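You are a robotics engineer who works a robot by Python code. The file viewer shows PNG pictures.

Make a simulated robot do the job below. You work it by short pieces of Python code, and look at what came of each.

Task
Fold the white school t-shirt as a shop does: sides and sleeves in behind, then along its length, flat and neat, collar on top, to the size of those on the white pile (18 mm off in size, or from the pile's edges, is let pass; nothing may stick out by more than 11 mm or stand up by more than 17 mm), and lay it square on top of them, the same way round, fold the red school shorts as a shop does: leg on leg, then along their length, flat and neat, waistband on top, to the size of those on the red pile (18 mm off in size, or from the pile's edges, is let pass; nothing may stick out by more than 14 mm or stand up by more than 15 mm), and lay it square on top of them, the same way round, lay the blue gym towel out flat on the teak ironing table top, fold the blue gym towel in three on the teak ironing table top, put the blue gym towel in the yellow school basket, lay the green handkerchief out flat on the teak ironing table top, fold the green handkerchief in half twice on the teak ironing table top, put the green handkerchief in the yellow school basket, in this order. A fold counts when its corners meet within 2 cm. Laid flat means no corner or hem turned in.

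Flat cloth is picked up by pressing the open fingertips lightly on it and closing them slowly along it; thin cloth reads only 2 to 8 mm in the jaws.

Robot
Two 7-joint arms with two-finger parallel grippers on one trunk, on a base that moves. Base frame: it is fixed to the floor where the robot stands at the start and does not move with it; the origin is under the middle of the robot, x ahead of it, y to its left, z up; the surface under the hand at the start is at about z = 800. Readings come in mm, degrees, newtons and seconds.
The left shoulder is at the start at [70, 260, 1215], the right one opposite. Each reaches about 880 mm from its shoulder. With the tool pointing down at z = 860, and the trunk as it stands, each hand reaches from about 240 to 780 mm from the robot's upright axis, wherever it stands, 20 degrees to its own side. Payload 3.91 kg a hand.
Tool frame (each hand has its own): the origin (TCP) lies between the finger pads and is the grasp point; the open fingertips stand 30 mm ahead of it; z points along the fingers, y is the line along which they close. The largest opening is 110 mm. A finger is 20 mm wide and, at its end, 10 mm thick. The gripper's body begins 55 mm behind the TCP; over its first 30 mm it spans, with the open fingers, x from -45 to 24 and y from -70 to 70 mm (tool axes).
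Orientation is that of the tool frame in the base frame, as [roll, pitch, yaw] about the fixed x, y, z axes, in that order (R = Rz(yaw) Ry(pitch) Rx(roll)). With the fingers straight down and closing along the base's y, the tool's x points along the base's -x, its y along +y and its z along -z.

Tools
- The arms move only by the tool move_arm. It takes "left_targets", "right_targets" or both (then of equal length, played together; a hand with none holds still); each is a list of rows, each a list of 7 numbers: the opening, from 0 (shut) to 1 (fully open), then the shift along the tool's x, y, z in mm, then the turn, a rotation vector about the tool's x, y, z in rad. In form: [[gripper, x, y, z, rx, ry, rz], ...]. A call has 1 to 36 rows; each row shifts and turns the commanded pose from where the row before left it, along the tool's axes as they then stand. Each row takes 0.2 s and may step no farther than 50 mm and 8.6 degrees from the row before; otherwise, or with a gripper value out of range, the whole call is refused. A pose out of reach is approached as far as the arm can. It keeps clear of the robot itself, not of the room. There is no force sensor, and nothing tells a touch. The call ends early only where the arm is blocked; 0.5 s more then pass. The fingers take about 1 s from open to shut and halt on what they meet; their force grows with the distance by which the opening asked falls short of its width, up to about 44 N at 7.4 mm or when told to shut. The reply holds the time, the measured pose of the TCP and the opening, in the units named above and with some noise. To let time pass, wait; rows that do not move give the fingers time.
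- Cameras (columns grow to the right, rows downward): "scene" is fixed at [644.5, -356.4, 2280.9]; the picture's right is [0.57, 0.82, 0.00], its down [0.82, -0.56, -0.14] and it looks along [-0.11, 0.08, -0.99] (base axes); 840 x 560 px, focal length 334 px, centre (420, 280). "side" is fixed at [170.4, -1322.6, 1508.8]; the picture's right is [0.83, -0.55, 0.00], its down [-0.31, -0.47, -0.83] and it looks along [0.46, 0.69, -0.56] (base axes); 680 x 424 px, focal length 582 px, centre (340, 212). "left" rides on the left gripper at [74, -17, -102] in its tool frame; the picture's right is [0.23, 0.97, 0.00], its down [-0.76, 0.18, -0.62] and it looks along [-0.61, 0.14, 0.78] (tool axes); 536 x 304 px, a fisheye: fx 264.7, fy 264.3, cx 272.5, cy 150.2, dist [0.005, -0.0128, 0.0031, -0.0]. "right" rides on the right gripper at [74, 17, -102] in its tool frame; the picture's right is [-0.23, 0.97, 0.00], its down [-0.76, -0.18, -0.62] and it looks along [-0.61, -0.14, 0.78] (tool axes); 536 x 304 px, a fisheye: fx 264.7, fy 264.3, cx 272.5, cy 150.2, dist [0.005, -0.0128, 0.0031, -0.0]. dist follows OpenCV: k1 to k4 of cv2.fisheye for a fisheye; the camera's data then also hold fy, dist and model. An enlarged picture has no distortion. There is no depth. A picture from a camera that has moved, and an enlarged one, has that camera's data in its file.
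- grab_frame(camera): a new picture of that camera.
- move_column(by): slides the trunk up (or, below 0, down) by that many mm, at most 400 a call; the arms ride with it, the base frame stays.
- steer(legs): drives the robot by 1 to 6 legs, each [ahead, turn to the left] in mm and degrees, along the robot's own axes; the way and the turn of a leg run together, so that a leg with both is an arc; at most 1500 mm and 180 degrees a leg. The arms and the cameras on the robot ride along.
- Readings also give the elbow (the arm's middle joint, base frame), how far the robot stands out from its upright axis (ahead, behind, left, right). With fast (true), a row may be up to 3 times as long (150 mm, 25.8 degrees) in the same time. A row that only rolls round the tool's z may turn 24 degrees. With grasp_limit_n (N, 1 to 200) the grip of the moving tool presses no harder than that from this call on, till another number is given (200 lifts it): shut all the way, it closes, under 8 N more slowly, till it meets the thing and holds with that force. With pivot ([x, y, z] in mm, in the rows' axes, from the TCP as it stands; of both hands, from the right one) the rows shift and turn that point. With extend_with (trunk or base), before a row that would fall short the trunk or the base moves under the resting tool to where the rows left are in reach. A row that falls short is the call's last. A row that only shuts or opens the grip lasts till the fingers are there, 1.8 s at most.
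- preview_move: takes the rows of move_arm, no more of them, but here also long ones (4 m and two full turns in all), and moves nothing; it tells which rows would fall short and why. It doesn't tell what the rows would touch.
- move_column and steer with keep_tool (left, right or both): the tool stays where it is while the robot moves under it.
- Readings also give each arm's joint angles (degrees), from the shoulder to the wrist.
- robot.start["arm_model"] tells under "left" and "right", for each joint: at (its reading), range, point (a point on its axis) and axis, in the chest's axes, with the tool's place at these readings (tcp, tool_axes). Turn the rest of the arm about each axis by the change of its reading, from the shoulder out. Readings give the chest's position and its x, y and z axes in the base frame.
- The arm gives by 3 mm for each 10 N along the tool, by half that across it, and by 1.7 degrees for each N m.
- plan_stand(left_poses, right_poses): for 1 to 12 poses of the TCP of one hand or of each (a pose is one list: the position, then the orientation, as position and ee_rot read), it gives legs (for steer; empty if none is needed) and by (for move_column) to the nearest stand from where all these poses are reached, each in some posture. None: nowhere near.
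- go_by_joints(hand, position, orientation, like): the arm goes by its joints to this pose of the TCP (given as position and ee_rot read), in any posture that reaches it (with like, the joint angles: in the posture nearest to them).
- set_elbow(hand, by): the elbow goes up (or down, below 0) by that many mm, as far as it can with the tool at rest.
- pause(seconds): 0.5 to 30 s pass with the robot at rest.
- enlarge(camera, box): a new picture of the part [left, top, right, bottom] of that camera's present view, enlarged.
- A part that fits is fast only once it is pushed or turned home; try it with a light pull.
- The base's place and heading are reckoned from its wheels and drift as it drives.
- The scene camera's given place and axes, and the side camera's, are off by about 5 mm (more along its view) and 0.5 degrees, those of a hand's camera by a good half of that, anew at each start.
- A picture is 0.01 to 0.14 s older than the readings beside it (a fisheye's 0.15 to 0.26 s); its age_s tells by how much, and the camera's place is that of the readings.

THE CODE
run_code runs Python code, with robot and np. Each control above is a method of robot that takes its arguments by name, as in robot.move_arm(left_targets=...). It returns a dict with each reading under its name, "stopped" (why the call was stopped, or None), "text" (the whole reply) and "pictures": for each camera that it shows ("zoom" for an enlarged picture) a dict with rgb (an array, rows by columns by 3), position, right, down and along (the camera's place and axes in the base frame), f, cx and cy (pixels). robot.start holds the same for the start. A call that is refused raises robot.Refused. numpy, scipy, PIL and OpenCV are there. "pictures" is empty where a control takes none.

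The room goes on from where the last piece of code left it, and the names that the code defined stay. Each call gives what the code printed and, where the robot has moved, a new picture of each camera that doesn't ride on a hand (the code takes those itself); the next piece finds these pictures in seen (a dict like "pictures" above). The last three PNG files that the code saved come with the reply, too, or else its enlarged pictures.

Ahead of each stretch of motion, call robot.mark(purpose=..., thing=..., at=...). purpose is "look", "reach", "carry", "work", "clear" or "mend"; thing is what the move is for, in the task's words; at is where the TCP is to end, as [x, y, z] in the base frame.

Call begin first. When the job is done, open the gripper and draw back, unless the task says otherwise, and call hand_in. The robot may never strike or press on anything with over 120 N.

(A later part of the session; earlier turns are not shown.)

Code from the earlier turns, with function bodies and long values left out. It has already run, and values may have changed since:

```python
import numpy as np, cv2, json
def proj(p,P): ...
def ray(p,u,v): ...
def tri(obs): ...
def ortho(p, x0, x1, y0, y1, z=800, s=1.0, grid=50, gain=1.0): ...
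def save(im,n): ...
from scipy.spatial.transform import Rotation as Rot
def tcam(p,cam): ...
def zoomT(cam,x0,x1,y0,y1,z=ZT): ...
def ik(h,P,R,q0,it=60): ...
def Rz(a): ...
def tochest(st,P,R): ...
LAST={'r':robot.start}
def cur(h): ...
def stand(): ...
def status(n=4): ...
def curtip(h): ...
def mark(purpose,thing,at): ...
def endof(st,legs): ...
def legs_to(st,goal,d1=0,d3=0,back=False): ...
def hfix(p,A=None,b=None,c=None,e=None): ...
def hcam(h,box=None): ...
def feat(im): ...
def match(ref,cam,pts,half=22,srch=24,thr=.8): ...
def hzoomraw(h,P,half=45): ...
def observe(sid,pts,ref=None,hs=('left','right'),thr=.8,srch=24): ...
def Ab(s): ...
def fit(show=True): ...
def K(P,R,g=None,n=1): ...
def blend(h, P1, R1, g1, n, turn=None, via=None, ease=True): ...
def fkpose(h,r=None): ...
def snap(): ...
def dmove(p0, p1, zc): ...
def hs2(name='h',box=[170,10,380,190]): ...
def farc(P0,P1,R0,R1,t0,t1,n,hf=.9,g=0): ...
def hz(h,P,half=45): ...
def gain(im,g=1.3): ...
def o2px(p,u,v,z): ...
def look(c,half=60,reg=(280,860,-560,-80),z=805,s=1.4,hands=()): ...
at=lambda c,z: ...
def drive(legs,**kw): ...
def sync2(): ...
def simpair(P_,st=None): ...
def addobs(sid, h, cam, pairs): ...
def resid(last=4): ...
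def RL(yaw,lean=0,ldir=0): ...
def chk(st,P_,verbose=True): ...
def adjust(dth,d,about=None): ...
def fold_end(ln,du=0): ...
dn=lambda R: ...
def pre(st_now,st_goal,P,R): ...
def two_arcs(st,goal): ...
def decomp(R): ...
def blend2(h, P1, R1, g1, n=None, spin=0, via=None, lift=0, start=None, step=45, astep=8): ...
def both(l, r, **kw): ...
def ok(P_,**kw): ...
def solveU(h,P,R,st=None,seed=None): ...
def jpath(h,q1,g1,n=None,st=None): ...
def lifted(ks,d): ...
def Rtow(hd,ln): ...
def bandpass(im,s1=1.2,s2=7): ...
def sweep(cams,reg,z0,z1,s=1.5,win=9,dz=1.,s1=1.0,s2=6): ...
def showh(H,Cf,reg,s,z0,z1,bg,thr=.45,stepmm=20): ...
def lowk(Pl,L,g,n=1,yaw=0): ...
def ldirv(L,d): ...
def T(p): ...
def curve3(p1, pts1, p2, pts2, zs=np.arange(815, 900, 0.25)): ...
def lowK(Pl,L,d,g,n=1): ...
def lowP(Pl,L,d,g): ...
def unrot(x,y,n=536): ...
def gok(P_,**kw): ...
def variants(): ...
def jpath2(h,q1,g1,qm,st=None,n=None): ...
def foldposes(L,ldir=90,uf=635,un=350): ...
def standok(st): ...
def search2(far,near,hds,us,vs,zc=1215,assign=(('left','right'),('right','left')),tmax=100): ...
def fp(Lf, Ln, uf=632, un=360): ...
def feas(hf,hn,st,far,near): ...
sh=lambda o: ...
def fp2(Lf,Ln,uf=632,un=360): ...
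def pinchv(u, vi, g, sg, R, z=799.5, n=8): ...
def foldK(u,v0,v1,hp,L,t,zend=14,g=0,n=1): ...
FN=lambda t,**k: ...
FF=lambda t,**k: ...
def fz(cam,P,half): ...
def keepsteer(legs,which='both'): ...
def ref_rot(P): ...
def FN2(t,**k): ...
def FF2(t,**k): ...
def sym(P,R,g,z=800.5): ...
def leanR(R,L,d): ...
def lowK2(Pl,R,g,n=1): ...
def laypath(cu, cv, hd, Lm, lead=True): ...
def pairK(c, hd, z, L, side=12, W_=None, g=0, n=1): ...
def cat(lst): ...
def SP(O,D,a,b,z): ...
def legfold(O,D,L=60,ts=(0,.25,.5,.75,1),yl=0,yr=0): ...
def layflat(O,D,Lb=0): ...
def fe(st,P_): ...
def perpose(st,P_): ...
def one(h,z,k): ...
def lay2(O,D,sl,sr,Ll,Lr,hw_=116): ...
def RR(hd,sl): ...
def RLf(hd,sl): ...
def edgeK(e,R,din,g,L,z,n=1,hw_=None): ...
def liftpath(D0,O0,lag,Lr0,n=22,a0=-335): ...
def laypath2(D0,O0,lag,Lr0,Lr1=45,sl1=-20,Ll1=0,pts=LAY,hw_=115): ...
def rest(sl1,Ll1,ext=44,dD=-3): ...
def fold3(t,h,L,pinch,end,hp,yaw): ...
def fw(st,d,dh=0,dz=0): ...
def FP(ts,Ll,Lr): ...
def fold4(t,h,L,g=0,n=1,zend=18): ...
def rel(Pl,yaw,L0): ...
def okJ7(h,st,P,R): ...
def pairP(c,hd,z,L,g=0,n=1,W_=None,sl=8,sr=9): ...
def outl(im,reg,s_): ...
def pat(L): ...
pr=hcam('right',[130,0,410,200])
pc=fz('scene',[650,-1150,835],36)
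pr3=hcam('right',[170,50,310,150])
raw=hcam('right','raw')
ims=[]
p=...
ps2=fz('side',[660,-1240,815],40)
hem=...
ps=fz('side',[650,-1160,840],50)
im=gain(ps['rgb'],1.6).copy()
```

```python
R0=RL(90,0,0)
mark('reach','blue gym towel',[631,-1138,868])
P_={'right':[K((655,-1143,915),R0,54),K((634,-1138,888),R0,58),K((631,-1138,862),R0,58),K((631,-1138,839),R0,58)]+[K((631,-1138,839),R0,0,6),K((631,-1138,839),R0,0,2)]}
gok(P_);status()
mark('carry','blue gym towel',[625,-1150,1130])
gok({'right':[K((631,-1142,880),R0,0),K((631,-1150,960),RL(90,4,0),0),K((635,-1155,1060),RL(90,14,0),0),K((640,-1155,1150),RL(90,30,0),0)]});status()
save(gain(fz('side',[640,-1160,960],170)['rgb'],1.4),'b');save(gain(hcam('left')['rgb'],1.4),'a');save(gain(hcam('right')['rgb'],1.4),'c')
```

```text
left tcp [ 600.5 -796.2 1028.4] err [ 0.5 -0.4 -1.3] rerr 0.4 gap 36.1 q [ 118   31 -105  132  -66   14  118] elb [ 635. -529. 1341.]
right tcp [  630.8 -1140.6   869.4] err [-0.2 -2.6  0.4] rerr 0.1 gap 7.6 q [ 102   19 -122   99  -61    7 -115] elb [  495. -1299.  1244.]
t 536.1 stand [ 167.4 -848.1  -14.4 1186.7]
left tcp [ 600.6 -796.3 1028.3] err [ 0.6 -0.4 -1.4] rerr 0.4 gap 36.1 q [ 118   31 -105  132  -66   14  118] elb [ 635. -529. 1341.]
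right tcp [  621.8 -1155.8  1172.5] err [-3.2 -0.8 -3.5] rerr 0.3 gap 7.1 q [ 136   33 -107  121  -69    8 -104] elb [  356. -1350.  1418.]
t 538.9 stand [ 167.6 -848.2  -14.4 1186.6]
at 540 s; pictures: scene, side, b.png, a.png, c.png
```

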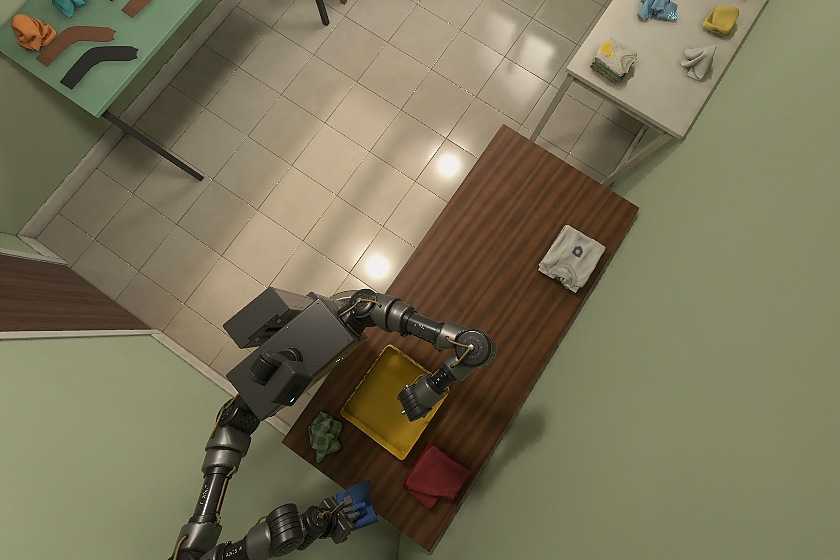

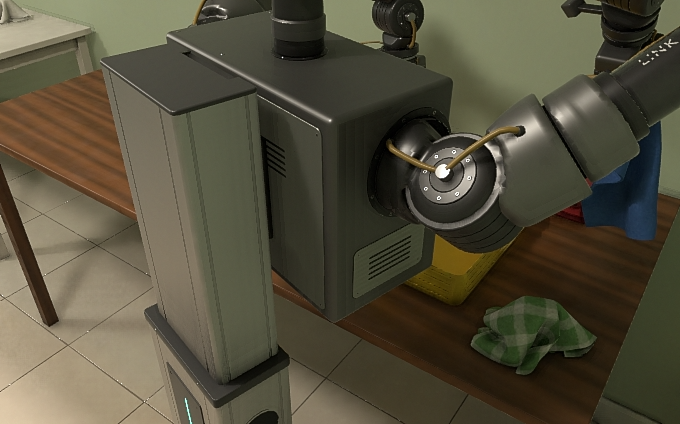

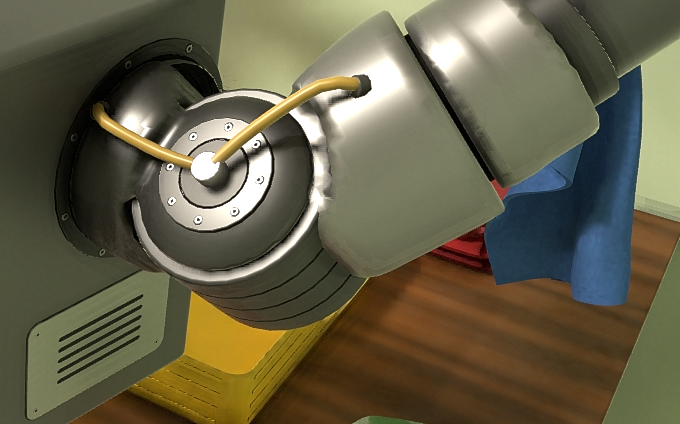

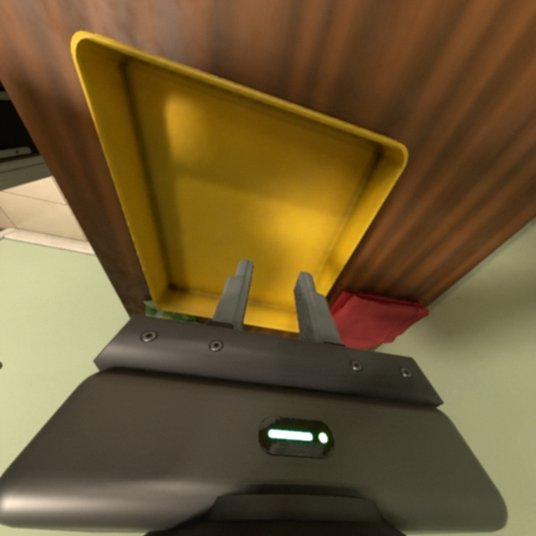

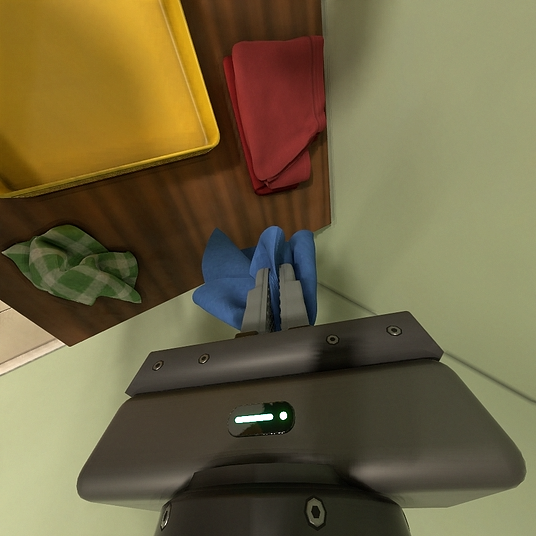

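```python
print([ (j['range']) for j in robot.start['arm_model']['left']['joints']] if 'joints' in robot.start['arm_model']['left'] else robot.start['arm_model']['left'])
for tz in (1080,1150,1220,1300):
    for L in (-55,-45,-35,-25):
        s=''
        for x in (260,300,340,380,420,460,500):
            pp=perpose((0,0,0,tz),cat([pairK((x,0),0,815,L,side=10,W_=270)]));s+=' %s%s'%(pp['left'],pp['right'])
        print('back',tz,L,s)
for tz in (1080,1150,1220,1300):
    for L in (45,55):
        s=''
        for x in (260,320,380,440,500,560,620,680,740):
            pp=perpose((0,0,0,tz),{'left':[K((x,135,815),RL(0,L,-90),0)],'right':[K((x,-135,815),RL(0,L,90),0)]});s+=' %s%s'%(pp['left'],pp['right'])
        print('side',tz,L,s)
```

```text
{'at': [117.79, 7.46, -74.26, 132.59, -83.65, 32.82, -139.06], 'range': [[-66.0, 170.0], [-23.0, 147.0], [-147.0, 147.0], [2.0, 144.0], [-84.0, 84.0], [-115.0, 115.0], [-172.0, 172.0]], 'point': [[69.8, 188.0, 0.1], [69.8, 260.3, 0.0], [169.4, 275.1, 52.5], [401.2, 279.9, 184.3], [280.4, 79.4, 179.5], [312.2, 51.9, 114.3], [312.3, 51.9, 59.3]], 'axis': [[0.0, -1.0, 0.0001], [-0.4663, 0.0001, 0.8846], [-0.8771, -0.13, -0.4623], [0.48, -0.2691, -0.835], [-0.635, 0.5501, -0.5423], [0.6546, 0.756, 0.0002], [-0.0005, 0.0001, 1.0]], 'slides': [False, False, False, False, False, False, False], 'tcp': [312.3, 51.9, -75.7], 'tool_axes': [[-1.0, -0.001, -0.0005], [-0.001, 1.0, -0.0001], [0.0005, -0.0001, -1.0]]}
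back 1080 -55  33 33 33 33 33 00 00
back 1080 -45  33 33 33 33 33 33 00
back 1080 -35  33 33 33 33 33 33 33
back 1080 -25  33 33 33 33 33 33 33
back 1150 -55  33 33 33 33 33 00 00
back 1150 -45  33 33 33 33 33 33 00
back 1150 -35  33 33 33 33 33 33 33
back 1150 -25  33 33 33 33 33 33 33
back 1220 -55  33 33 33 33 33 00 00
back 1220 -45  33 33 33 33 33 33 00
back 1220 -35  33 33 33 33 33 33 33
back 1220 -25  33 33 33 33 33 33 33
back 1300 -55  33 33 33 33 00 00 00
back 1300 -45  33 33 33 33 33 00 00
back 1300 -35  33 33 33 33 33 33 33
back 1300 -25  33 33 33 33 33 33 33
side 1080 45  00 00 33 33 33 33 33 33 33
side 1080 55  00 33 33 33 33 33 33 33 33
side 1150 45  00 33 33 33 33 33 33 33 00
side 1150 55  33 33 33 33 33 33 33 33 00
side 1220 45  33 33 33 33 33 33 33 33 00
side 1220 55  33 33 33 33 33 33 33 33 00
side 1300 45  33 33 33 33 33 33 33 00 00
side 1300 55  33 33 33 33 33 33 33 00 00
at 540 s; pictures: none, as the robot has not moved
```

```python
st=stand();G=(150,-390,0)
legs=legs_to(st,G,d1=-130,d3=130,back=True);print(legs,endof(st,legs))
for i in range(1,4): print(endof(st,legs[:i]).round())
mark('carry','blue gym towel',[620,-470,1280])
r=robot.move_column(by=110);LAST['r']=r;sync2()
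drive(legs);status()
save(gain(hcam('left')['rgb'],1.3),'a')
c=curtip('right');save(gain(fz('side',c-[0,0,170],150)['rgb'],1.5),'b')
```

```text
[[-130.0, -72.2], [-446.0, 0.0], [130.0, 86.6]] [ 149.8  -390.04   -0.02]
[  90. -754.  -87.]
[  64. -309.  -87.]
[ 150. -390.   -0.]
left tcp [ 545.9 -224.5 1137.8] err [-1.   1.3 -0.5] rerr 0.0 gap 36.1 q [ 119   30 -106  132  -66   14  118] elb [ 511.   43. 1452.]
right tcp [ 657.9 -568.2 1283.6] err [-0.1  1.3 -1. ] rerr 0.0 gap 6.5 q [ 136   33 -107  121  -69    8 -105] elb [ 450. -826. 1528.]
t 551.8 stand [ 140.1 -384.5    0.  1295.5]
at 552 s; pictures: scene, side, a.png, b.png
```

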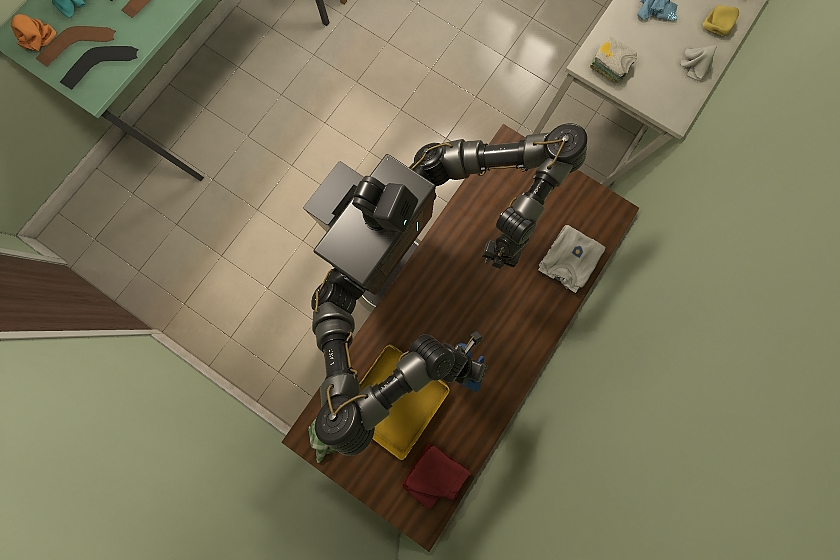

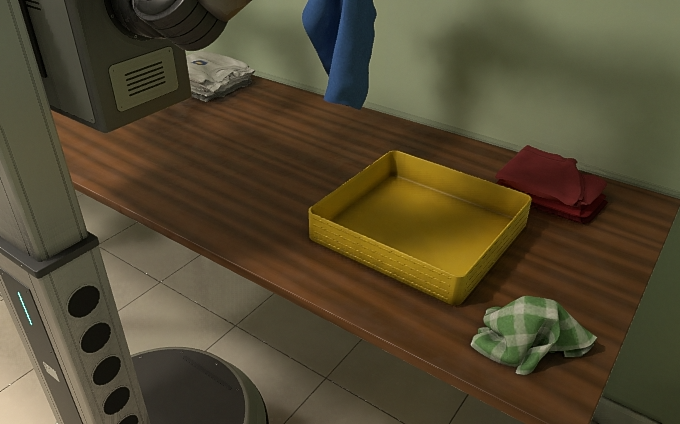

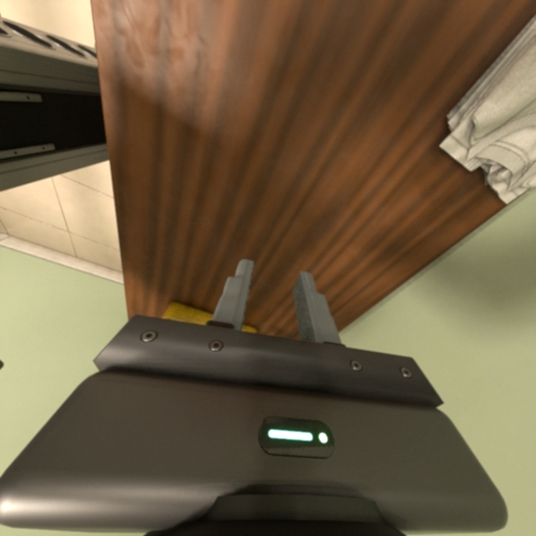

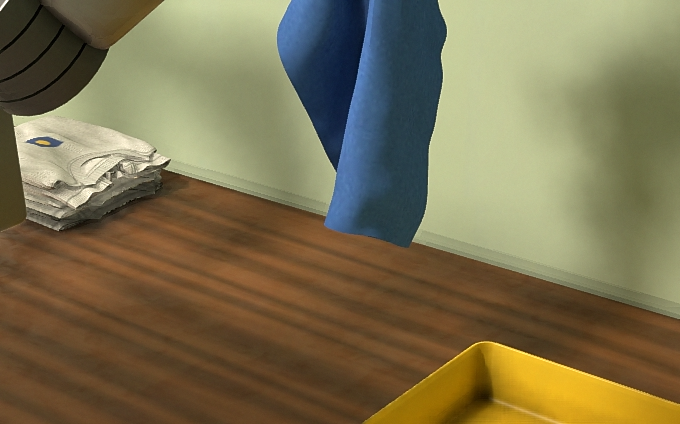

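```python
pl=hcam('left','raw');pr=hcam('right','raw')
sc=tcam(robot.grab_frame(camera='scene')['pictures']['scene'],'scene')
reg=(230,1050,-800,250)
save(np.hstack([ortho(pl,*reg,800,.6,100,1.3),ortho(pr,*reg,800,.6,100,1.3)]),'a');save(ortho(zoomT('scene',*reg),*reg,800,.6,100,1.3),'c')
save(gain(np.vstack([pl['rgb'],pr['rgb']]),1.3),'b')
```

```text
at 556 s; pictures: a.png, c.png, b.png
```

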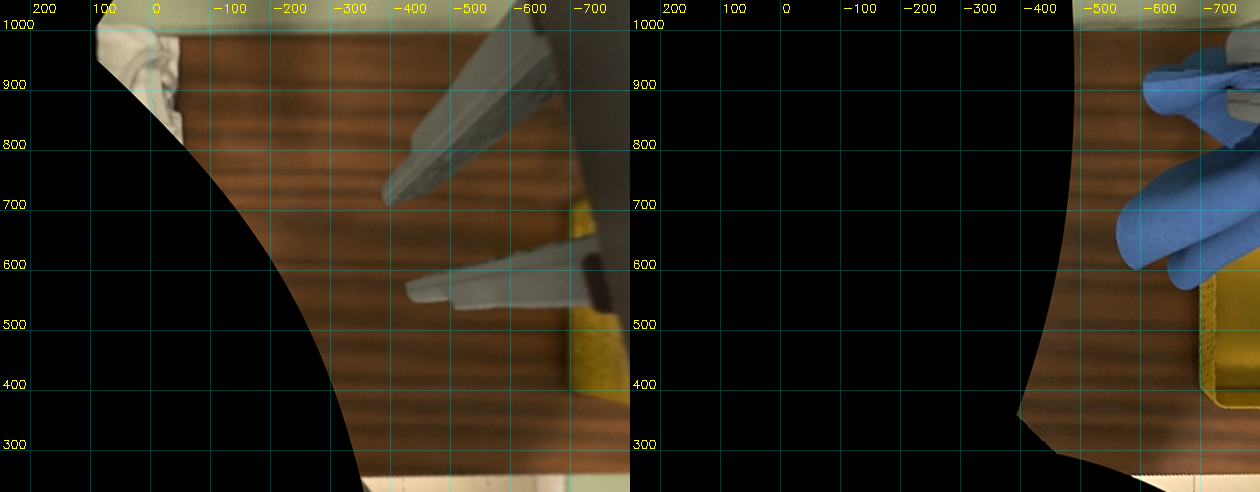

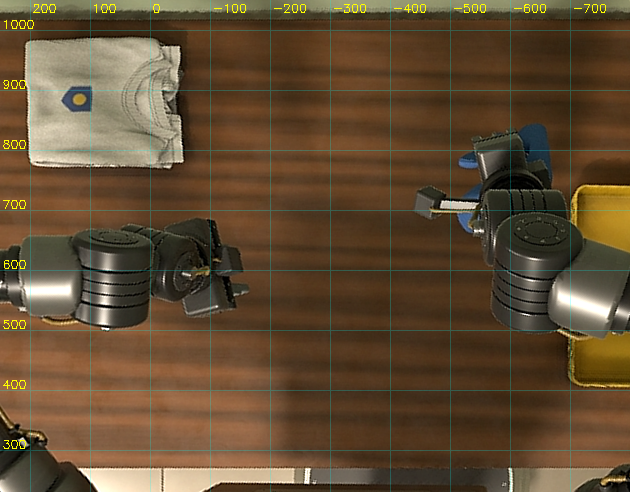

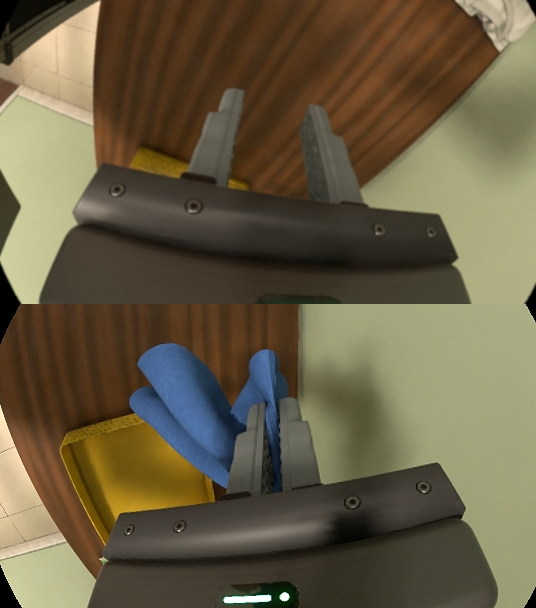

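```python
adjust(-0.7,(16,-3),about=(500,-500))
mark('reach','blue gym towel',[590,-250,1050])
P_=both(dict(P1=[590,-250,1040],R1=RL(90,72,-90),g1=70),dict(P1=[640,-480,1195],R1=RL(90,30,10),g1=0))
print(simpair(P_));gok(P_);status()
pl=hcam('left',[110,0,440,230]);save(gain(pl['rgb'][::-1,::-1],1.5),'a')
c=curtip('right');ps=fz('side',c-[0,0,170],160);save(gain(ps['rgb'],1.5),'b')
pr=hcam('right',[110,0,440,230]);save(gain(pr['rgb'],1.5),'c')
```

```text
[244, 258, 270, 273, 274, 275, 278, 274, 266, 261]
left tcp [ 590.7 -219.8 1049.8] err [0.7 1.7 0.5] rerr 0.2 gap 69.9 q [  75   62 -104  117  -10   26   58] elb [ 428.  192. 1237.]
right tcp [ 624.4 -482.7 1220.5] err [-0.9 -0.  -0.5] rerr 0.1 gap 6.4 q [ 132   16 -105  130  -68   -1  -67] elb [ 505. -723. 1535.]
t 558.7 stand [ 156.7 -384.5   -0.7 1296.7]
at 559 s; pictures: scene, side, a.png, b.png, c.png
```

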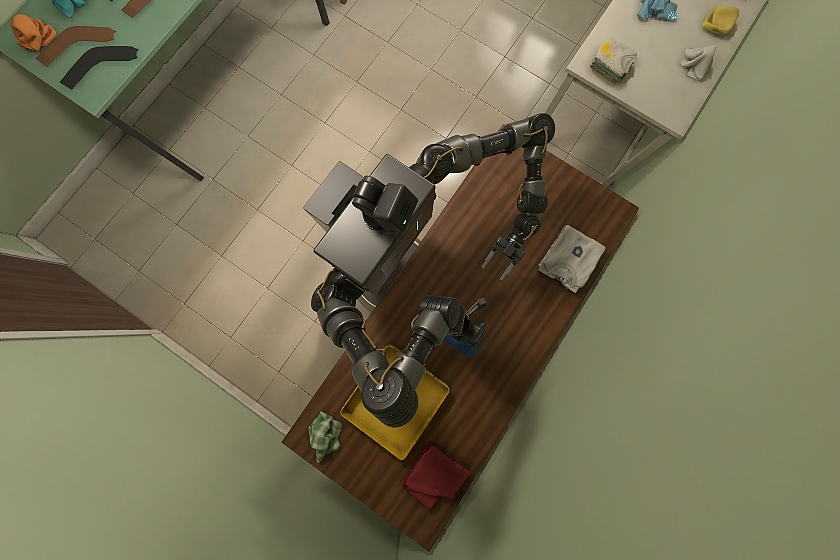

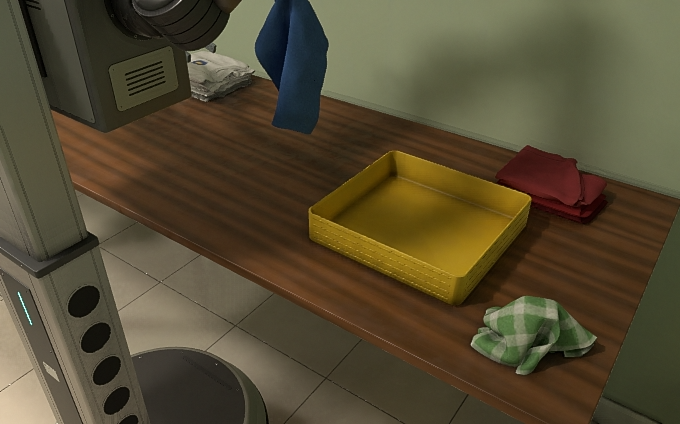

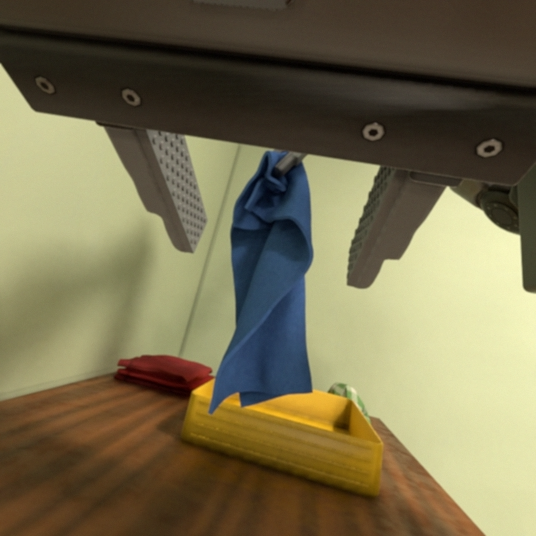

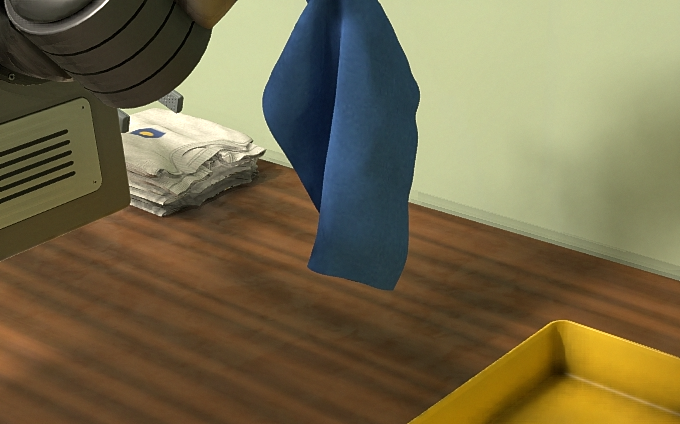

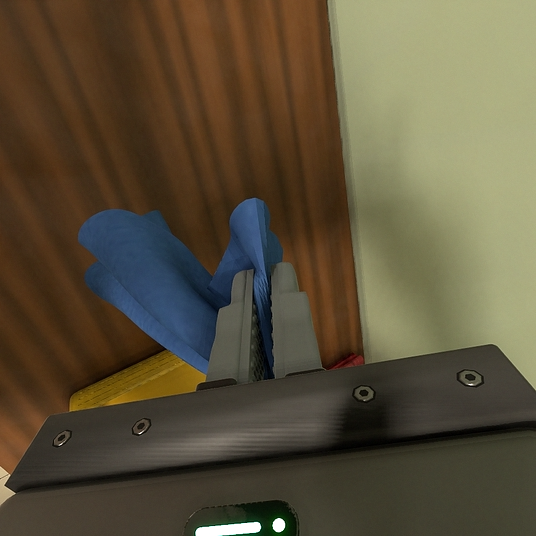

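```python
raw=hcam('left','raw')
ims=[];PL=[]
for P in [(625,-470,1110),(635,-470,940)]:
    x,y=proj(raw,P);p=hcam('left',[int(x-42),int(y-42),int(x+42),int(y+42)]);PL.append(p);ims.append(gain(p['rgb'][::-1,::-1],2.2))
save(np.vstack(ims),'a')
pc=fz('scene',[640,-470,950],30);save(gain(pc['rgb'],1.8),'c')
```

```text
Traceback (most recent call last):
  File "code285", line 4, in <module>
    x,y=proj(raw,P);p=hcam('left',[int(x-42),int(y-42),int(x+42),int(y+42)]);PL.append(p);ims.append(gain(p['rgb'][::-1,::-1],2.2))
                      ~~~~^^^^^^^^^^^^^^^^^^^^^^^^^^^^^^^^^^^^^^^^^^^^^^^^^^
  File "code22", line 11, in hcam
    def hcam(h,box=None): return hfix(hraw(h,box))
                                      ~~~~^^^^^^^
  File "code22", line 4, in hraw
    p=robot.grab_frame(camera=h)['pictures'][h] if box=='raw' else robot.enlarge(camera=h,box=box or [40,0,500,250])['pictures']['zoom']
                                                                   ~~~~~~~~~~~~~^^^^^^^^^^^^^^^^^^^^^^^^^^^^^^^^^^^^
Refused: -24 is not a number from 0 to 304
at 562 s; pictures: 1402_zoom.png
```

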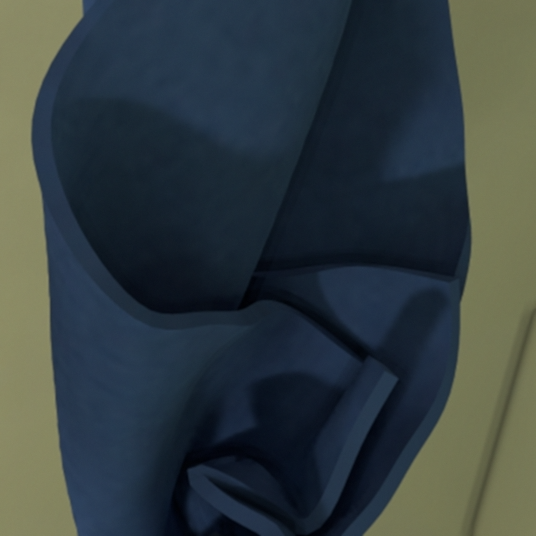

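```python
def hz(h,P,half,g=2.0):
    raw=hcam(h,'raw');x,y=proj(raw,P);x=min(max(x,half),536-half);y=min(max(y,half),304-half)
    return hcam(h,[int(x-half),int(y-half),int(x+half),int(y+half)])
PL=[hz('left',(635,-470,1135),42),hz('left',(635,-470,940),48)]
save(np.vstack([gain(p['rgb'][::-1,::-1],2.2) for p in PL]),'a')
pc=fz('scene',[640,-470,950],30);save(gain(pc['rgb'],1.8),'c')
ps=fz('side',[640,-470,960],70);save(gain(ps['rgb'],1.8),'b')
```

```text
at 562 s; pictures: a.png, c.png, b.png
```

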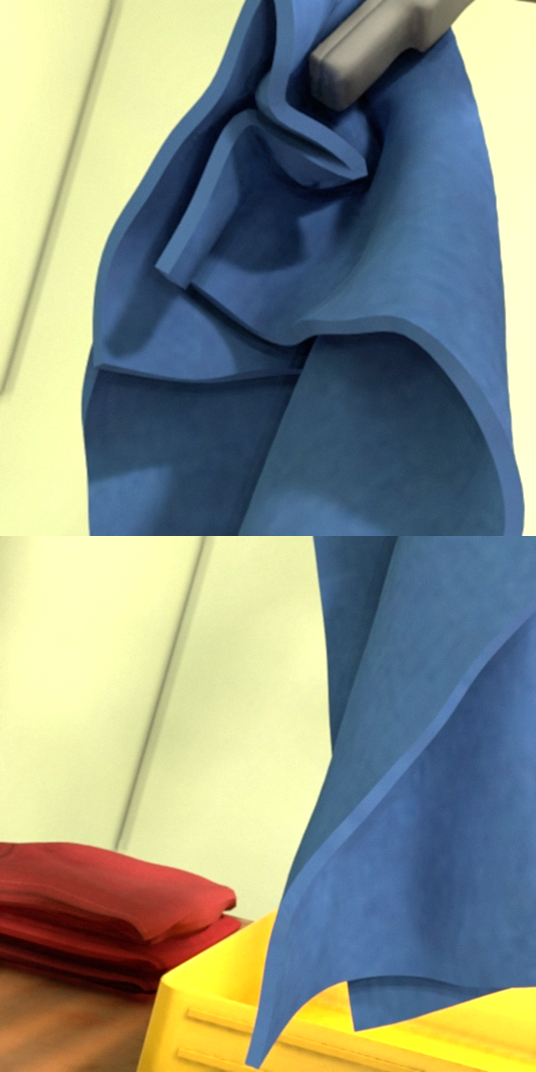

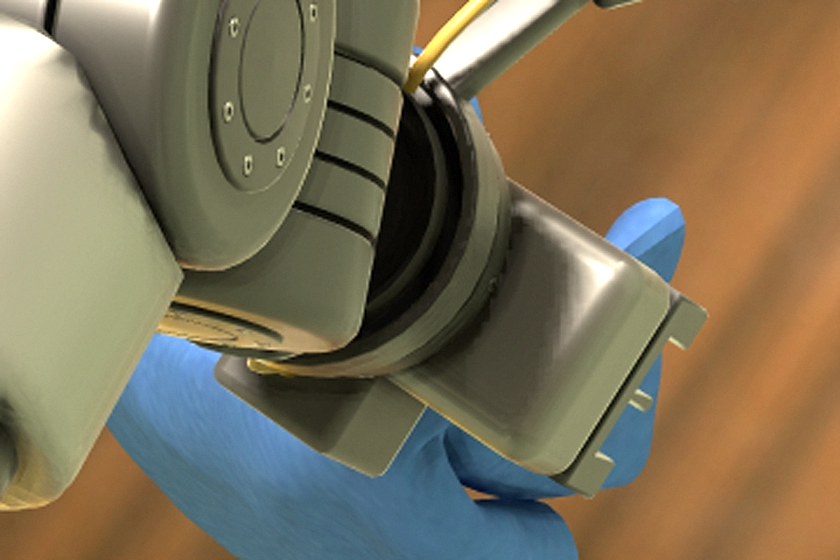

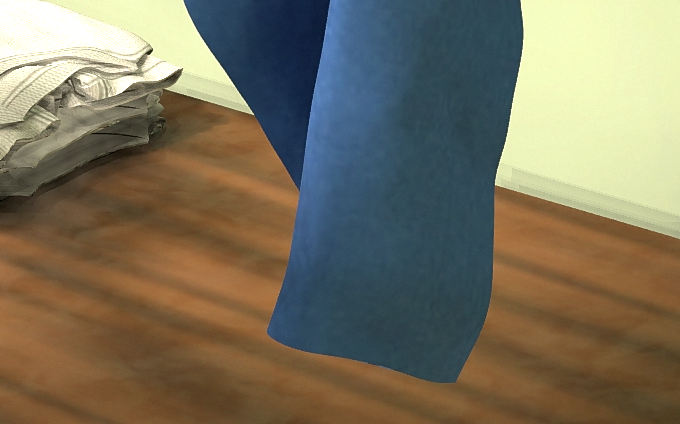

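```python
def uf(x,y): return (536-x,536-y)
def atv(p,px,py,v):
    d=ray(p,px,py);return p['position']+d*(v-p['position'][1])/d[1]
pK=PL[1];k3=uf(254,1066-536);k4=uf(356,1029-536)
print('K4',tri([(pK,*k4),(ps,457,381)]))
for v in(-420,-450,-480,-510): print(atv(pK,*k3,v).round())
tipR0=curtip('right')
mark('reach','blue gym towel',[650,-330,1000])
P_=both(dict(P1=[640,-350,985],R1=RL(90,80,-90),g1=60),dict(P1=tipR0+[0,0,115],R1=RL(90,30,10),g1=0))
print(simpair(P_));gok(P_);robot.pause(seconds=0.8);status()
pl=hcam('left',[150,0,400,200]);save(gain(pl['rgb'][::-1,::-1],1.6),'a')
ps=fz('side',[640,-440,1040],90);save(gain(ps['rgb'],1.7),'b')
```

```text
K4 (array([ 617.33, -554.84,  905.25]), [0.0939161907542725, 0.0939161907541735])
[ 626. -420.  923.]
[ 631. -450.  915.]
[ 636. -480.  907.]
[ 641. -510.  899.]
[264, 280, 306, 329]
left tcp [ 639.7 -321.4  989.6] err [-0.3 -1.  -0.6] rerr 0.2 gap 59.8 q [  65   43 -102  100    1   27   57] elb [ 498.  106. 1162.]
right tcp [ 625.  -480.3 1336.5] err [-0.2  2.3  0.5] rerr 0.2 gap 6.4 q [ 144   18 -102  119  -69   17  -77] elb [ 444. -735. 1590.]
t 563.3 stand [ 157.3 -384.9   -0.7 1294.8]
at 565 s; pictures: scene, side, a.png, b.png
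```

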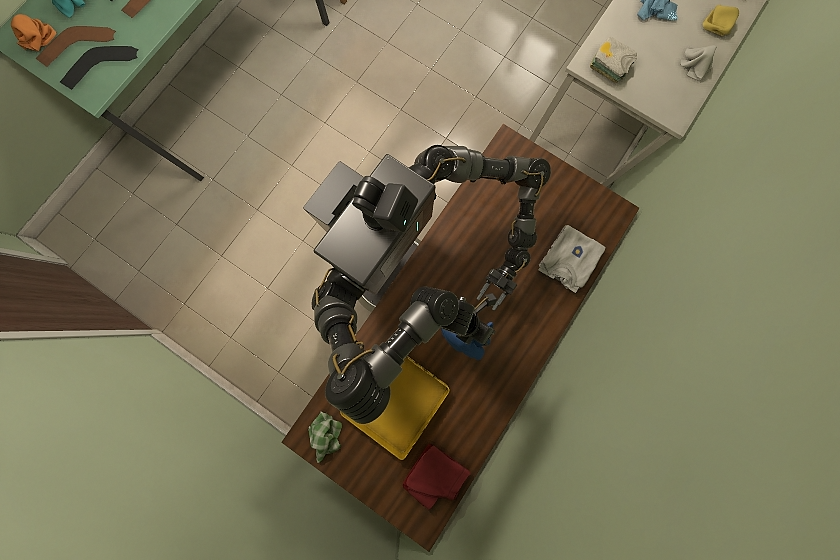

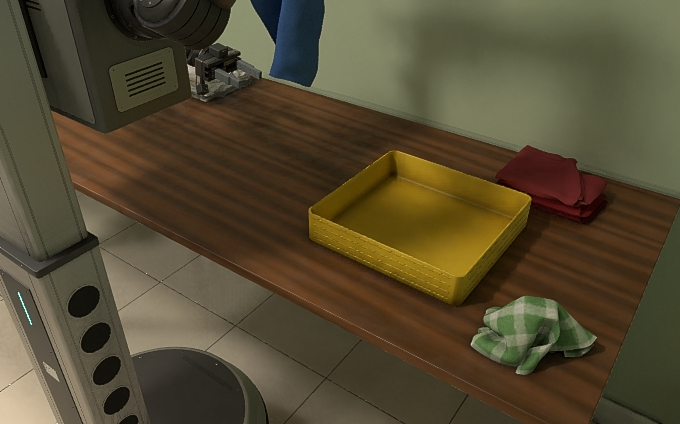

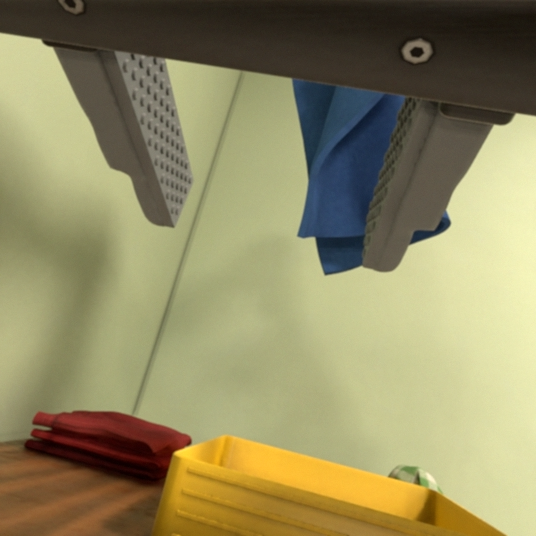

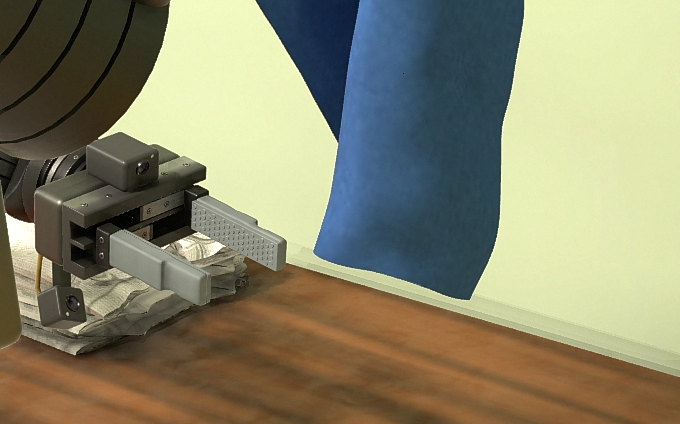

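```python
def sh(p,d):
    q=dict(p);q['position']=p['position']+np.array(d,float);return q
pK2=sh(pK,[0.6,2.4,116])
print('K3',tri([(pK2,*k3),(pl,*uf(299,237))]));print('K4',tri([(pK2,*k4),(pl,*uf(325,274))]),tri([(ps,471,299),(pl,*uf(325,274))]))
p2=hz('left',(632,-450,1045),36);save(gain(p2['rgb'][::-1,::-1],2.2),'a')
# the long hem above the corner
pts1=[uf(x,y-536) for x,y in [(262,1030),(272,985),(283,930),(300,880),(340,830),(400,760)]]
def curvev(p1,pts1,p2,pts2,vs):
    out=[];Q=np.array(pts2,float)
    for a in pts1:
        best=None
        for v in vs:
            X=atv(p1,*a,v);uv=proj(p2,X)
            d=min(np.linalg.norm(uv-(A+np.clip((uv-A)@(B-A)/((B-A)@(B-A)),0,1)*(B-A))) for A,B in zip(Q,Q[1:]))
            if best is None or d<best[0]: best=(d,X)
        out.append(np.append(best[1],best[0]))
    return np.round(out,1)
```

```text
K3 (array([ 638.02, -480.19, 1022.56]), [1.0679623884592042, 1.0679623884593517])
K4 (array([ 618.34, -550.01, 1021.87]), [0.7161454836864604, 0.7161454836864636]) (array([ 618.58, -552.93, 1021.34]), [1.479252091828605, 1.479252091828852])
at 565 s; pictures: a.png
```

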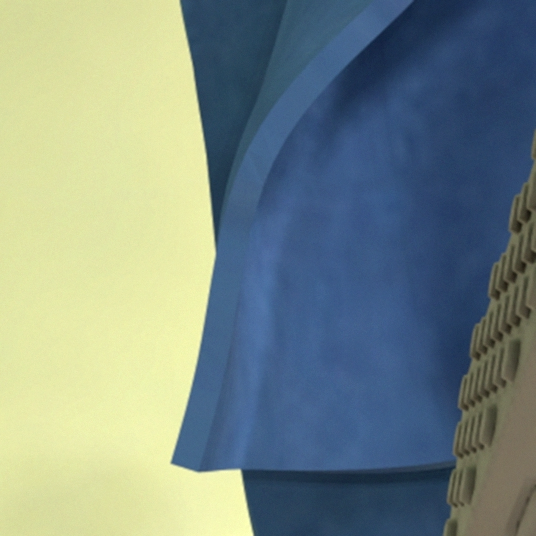

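```python
vs=np.arange(-560,-400,.5)
print(curvev(pK2,[uf(x,y-536) for x,y in [(262,1064),(275,1035),(290,1012),(310,995),(330,985),(380,977),(440,984)]],p2,[uf(*a) for a in [(185,470),(200,471),(300,470),(400,469),(450,464),(536,455),(700,440)]],vs))
print(curvev(pK2,[uf(x,y-536) for x,y in [(254,1060),(262,1030),(272,985),(283,930),(300,880),(340,830)]],p2,[uf(*a) for a in [(186,466),(205,380),(225,280),(240,200),(280,115),(340,50),(390,0),(500,-120)]],vs))
print(tri([(pK2,*k3),(p2,*uf(186,467))]))
print(tri([(pl,*uf(450,225)),(ps,314,252)]))
```

```text
[[ 634.8 -480.  1023.4    0.8]
 [ 635.2 -493.5 1027.8    0.8]
 [ 634.  -504.5 1031.9    0.2]
 [ 630.4 -513.5 1035.7    0.7]
 [ 625.5 -518.5 1038.7    0.6]
 [ 611.  -523.5 1043.4    0.3]
 [ 591.6 -517.5 1046.9    0.6]]
[[ 637.5 -481.  1023.6    4.9]
 [ 638.6 -489.5 1029.1    0. ]
 [ 638.2 -486.  1041.6    0.1]
 [ 638.  -481.  1056.9    0. ]
 [ 638.8 -495.5 1068.7    0. ]
 [ 625.  -459.5 1088.5    0.3]]
(array([ 637.41, -479.08, 1022.8 ]), [0.6418683744980016, 0.6418683744981597])
(array([ 544.04, -503.  , 1059.22]), [0.4966136693156957, 0.4966136693158691])
at 565 s; pictures: none, as the robot has not moved
```

```python
Rg=RL(90,117,-90);Pg=np.array([635.5,-498.5,1045.5])
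mark('reach','blue gym towel corner',Pg-Rg[:,2]*30)
ks=blend2('left',Pg-Rg[:,2]*50,Rg,44)+[K(Pg-Rg[:,2]*22,Rg,44),K(Pg,Rg,44)]
gok({'left':ks});status()
pl=hcam('left',[190,30,360,190]);save(gain(pl['rgb'][::-1,::-1],2.0),'a')
ps=fz('side',[640,-470,1040],70);save(gain(ps['rgb'],1.7),'b')
```

```text
left tcp [ 636.5 -471.6 1031. ] err [ 1.   0.2 -0.9] rerr 0.2 gap 43.9 q [ 44  17 -87  80  23  44  59] elb [ 490.  -46. 1034.]
right tcp [ 625.  -480.4 1336.3] err [-0.3  2.2  0.3] rerr 0.2 gap 6.4 q [ 144   18 -102  119  -69   17  -77] elb [ 445. -741. 1593.]
t 566.6 stand [ 157.3 -385.    -0.7 1295.3]
at 567 s; pictures: scene, side, a.png, b.png
```

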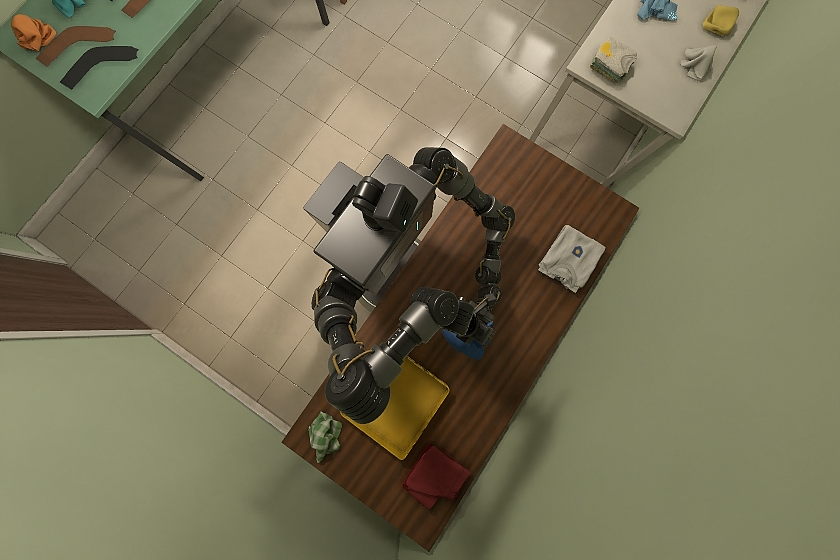

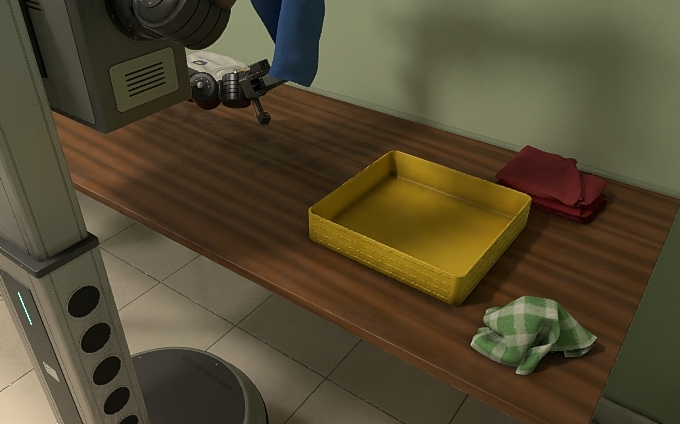

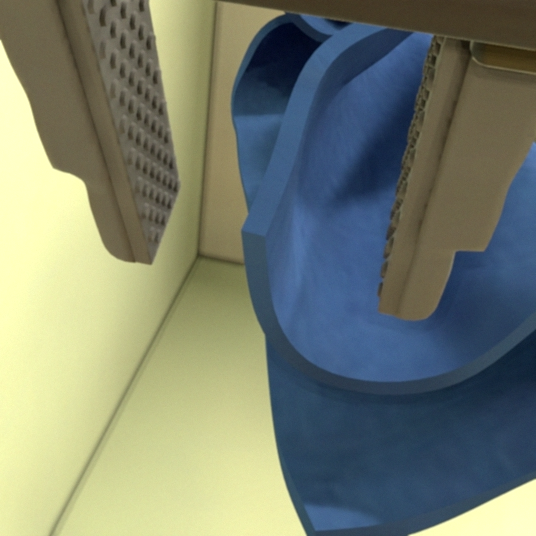

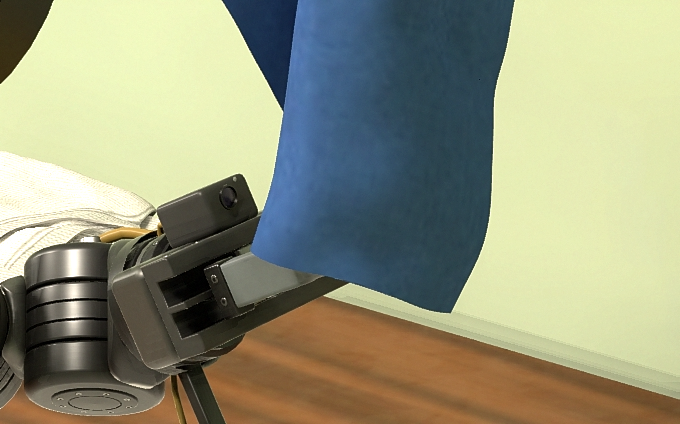

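```python
def intool(h,p,px,py,axis=1,val=0):
    P,R=cur(h);d=ray(p,px,py);o=p['position'];t=(val-(o-P)@R[:,axis])/(d@R[:,axis]);return R.T@(o+t*d-P)
print('corner in tool',intool('left',pl,*uf(255,232)).round(1))
def SG(h,L,phi,hd=0):
    # side grasp: fingers lean L inward; phi=0 camera on top; phi=+90 camera toward -u (cloth hanging from it runs to +u)
    s=1 if h=='left' else -1
    R=RL(-90*s,L,-90*s);return Rz(hd)@R@Rot.from_rotvec([0,0,np.radians(phi*s)]).as_matrix()
for h in('left','right'): print(h,SG(h,60,0)[:,0].round(2),SG(h,60,90)[:,0].round(2))
print(np.degrees(Rot.from_matrix(SG('left',117,180).T@cur('left')[1]).magnitude()))
n=14;Pl0=curtip('left');Pr0=curtip('right')
for sg in(1,-1):
    ks=[]
    for i in range(1,n+1):
        t=i/n;s=t*t*(3-2*t)*.5+t*.5
        ks.append(K((1-s)**2*Pl0+2*s*(1-s)*np.array([625,-380,1070])+s*s*np.array([600,-370,1225]),SG('left',117-42*t,sg*180*(1-t)),0))
    q=np.radians(LAST['r']['left_joint angles'])
    for k in ks: q,o=ik('left',*tochest(stand(),k[0],k[1]),q)
    print(sg,o,np.degrees(q).round())
```

```text
corner in tool [18.3 -0.  -2.4]
left [ 0.   -0.5   0.87] [-1. -0.  0.]
right [-0.    0.5   0.87] [-1.  0.  0.]
1.4276634392034745e-14
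1 False [  95.  -12. -147.   17.  -84.  115.  172.]
-1 True [ 110.   46. -119.  126.    5.   12.  -90.]
at 567 s; pictures: none, as the robot has not moved
```

```python
R_=cur('left')[1]
gok({'left':[K(Pl0,R_,0,5),K(Pl0,R_,0,2)]});o=status()
assert o['left'][2]>1.0
mark('work','blue gym towel',[600,-340,1233])
ks=[]
for i in range(1,n+1):
    t=i/n;s=t*t*(3-2*t)*.5+t*.5
    ks.append(K((1-s)**2*Pl0+2*s*(1-s)*np.array([625,-380,1070])+s*s*np.array([600,-370,1225]),SG('left',117-42*t,-180*(1-t)),0))
kr=blend2('right',[620,-590,1090],SG('right',50,0),0,n=n,via=[640,-570,1250])
P_={'left':ks,'right':kr};print(simpair(P_));gok(P_);status()
save(gain(fz('side',[620,-470,1080],150)['rgb'],1.5),'b')
Rr=cur('right')[1]
gok({'right':[K([620,-590,1090],Rr,40,2)]+blend2('right',[600,-640,1100],SG('right',65,0),50,start=(np.array([620,-590,1090.]),Rr,40),n=3)});robot.pause(seconds=1.0);status()
pl=hcam('left',[110,0,440,230]);pr=hcam('right',[110,0,440,230]);save(gain(np.hstack([pl['rgb'],pr['rgb']]),1.6),'a')
ps=fz('side',[600,-420,1030],150);save(gain(ps['rgb'],1.6),'c')
```

```text
left tcp [ 637.1 -470.2 1030.2] err [ 1.6  1.5 -1.7] rerr 0.4 gap 2.8 q [ 45  17 -87  80  23  44  59] elb [ 493.  -48. 1032.]
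right tcp [ 625.  -480.3 1336.4] err [-0.2  2.3  0.4] rerr 0.2 gap 6.4 q [ 144   18 -102  119  -69   17  -77] elb [ 443. -736. 1593.]
t 569.8 stand [ 157.3 -384.9   -0.7 1294.8]
[238, 228, 217, 205, 194, 184, 176, 172, 173, 180, 192, 208, 225, 240]
left tcp [ 600.  -343.4 1232. ] err [ 0.  -2.4 -0.8] rerr 0.4 gap 2.8 q [ 108   46 -117  126    3   11  -91] elb [ 506.  124. 1374.]
right tcp [ 618.7 -612.3 1108.3] err [-1.3  0.7 -1. ] rerr 0.4 gap 6.2 q [ 101   61 -109  116  -35   27 -115] elb [ 426. -964. 1329.]
t 576.1 stand [ 156.7 -383.2   -0.7 1298.5]
left tcp [ 599.2 -344.  1232.3] err [-0.8 -3.  -0.5] rerr 0.3 gap 2.8 q [ 108   46 -117  126    3   11  -91] elb [ 505.  123. 1373.]
right tcp [ 599.  -666.1 1111.9] err [-1.   1.1 -0.8] rerr 0.4 gap 50.5 q [  94   72 -109  112  -26   42 -122] elb [  363. -1002.  1298.]
t 579.3 stand [ 156.9 -383.1   -0.7 1298.5]
at 581 s; pictures: scene, side, b.png, a.png, c.png
```

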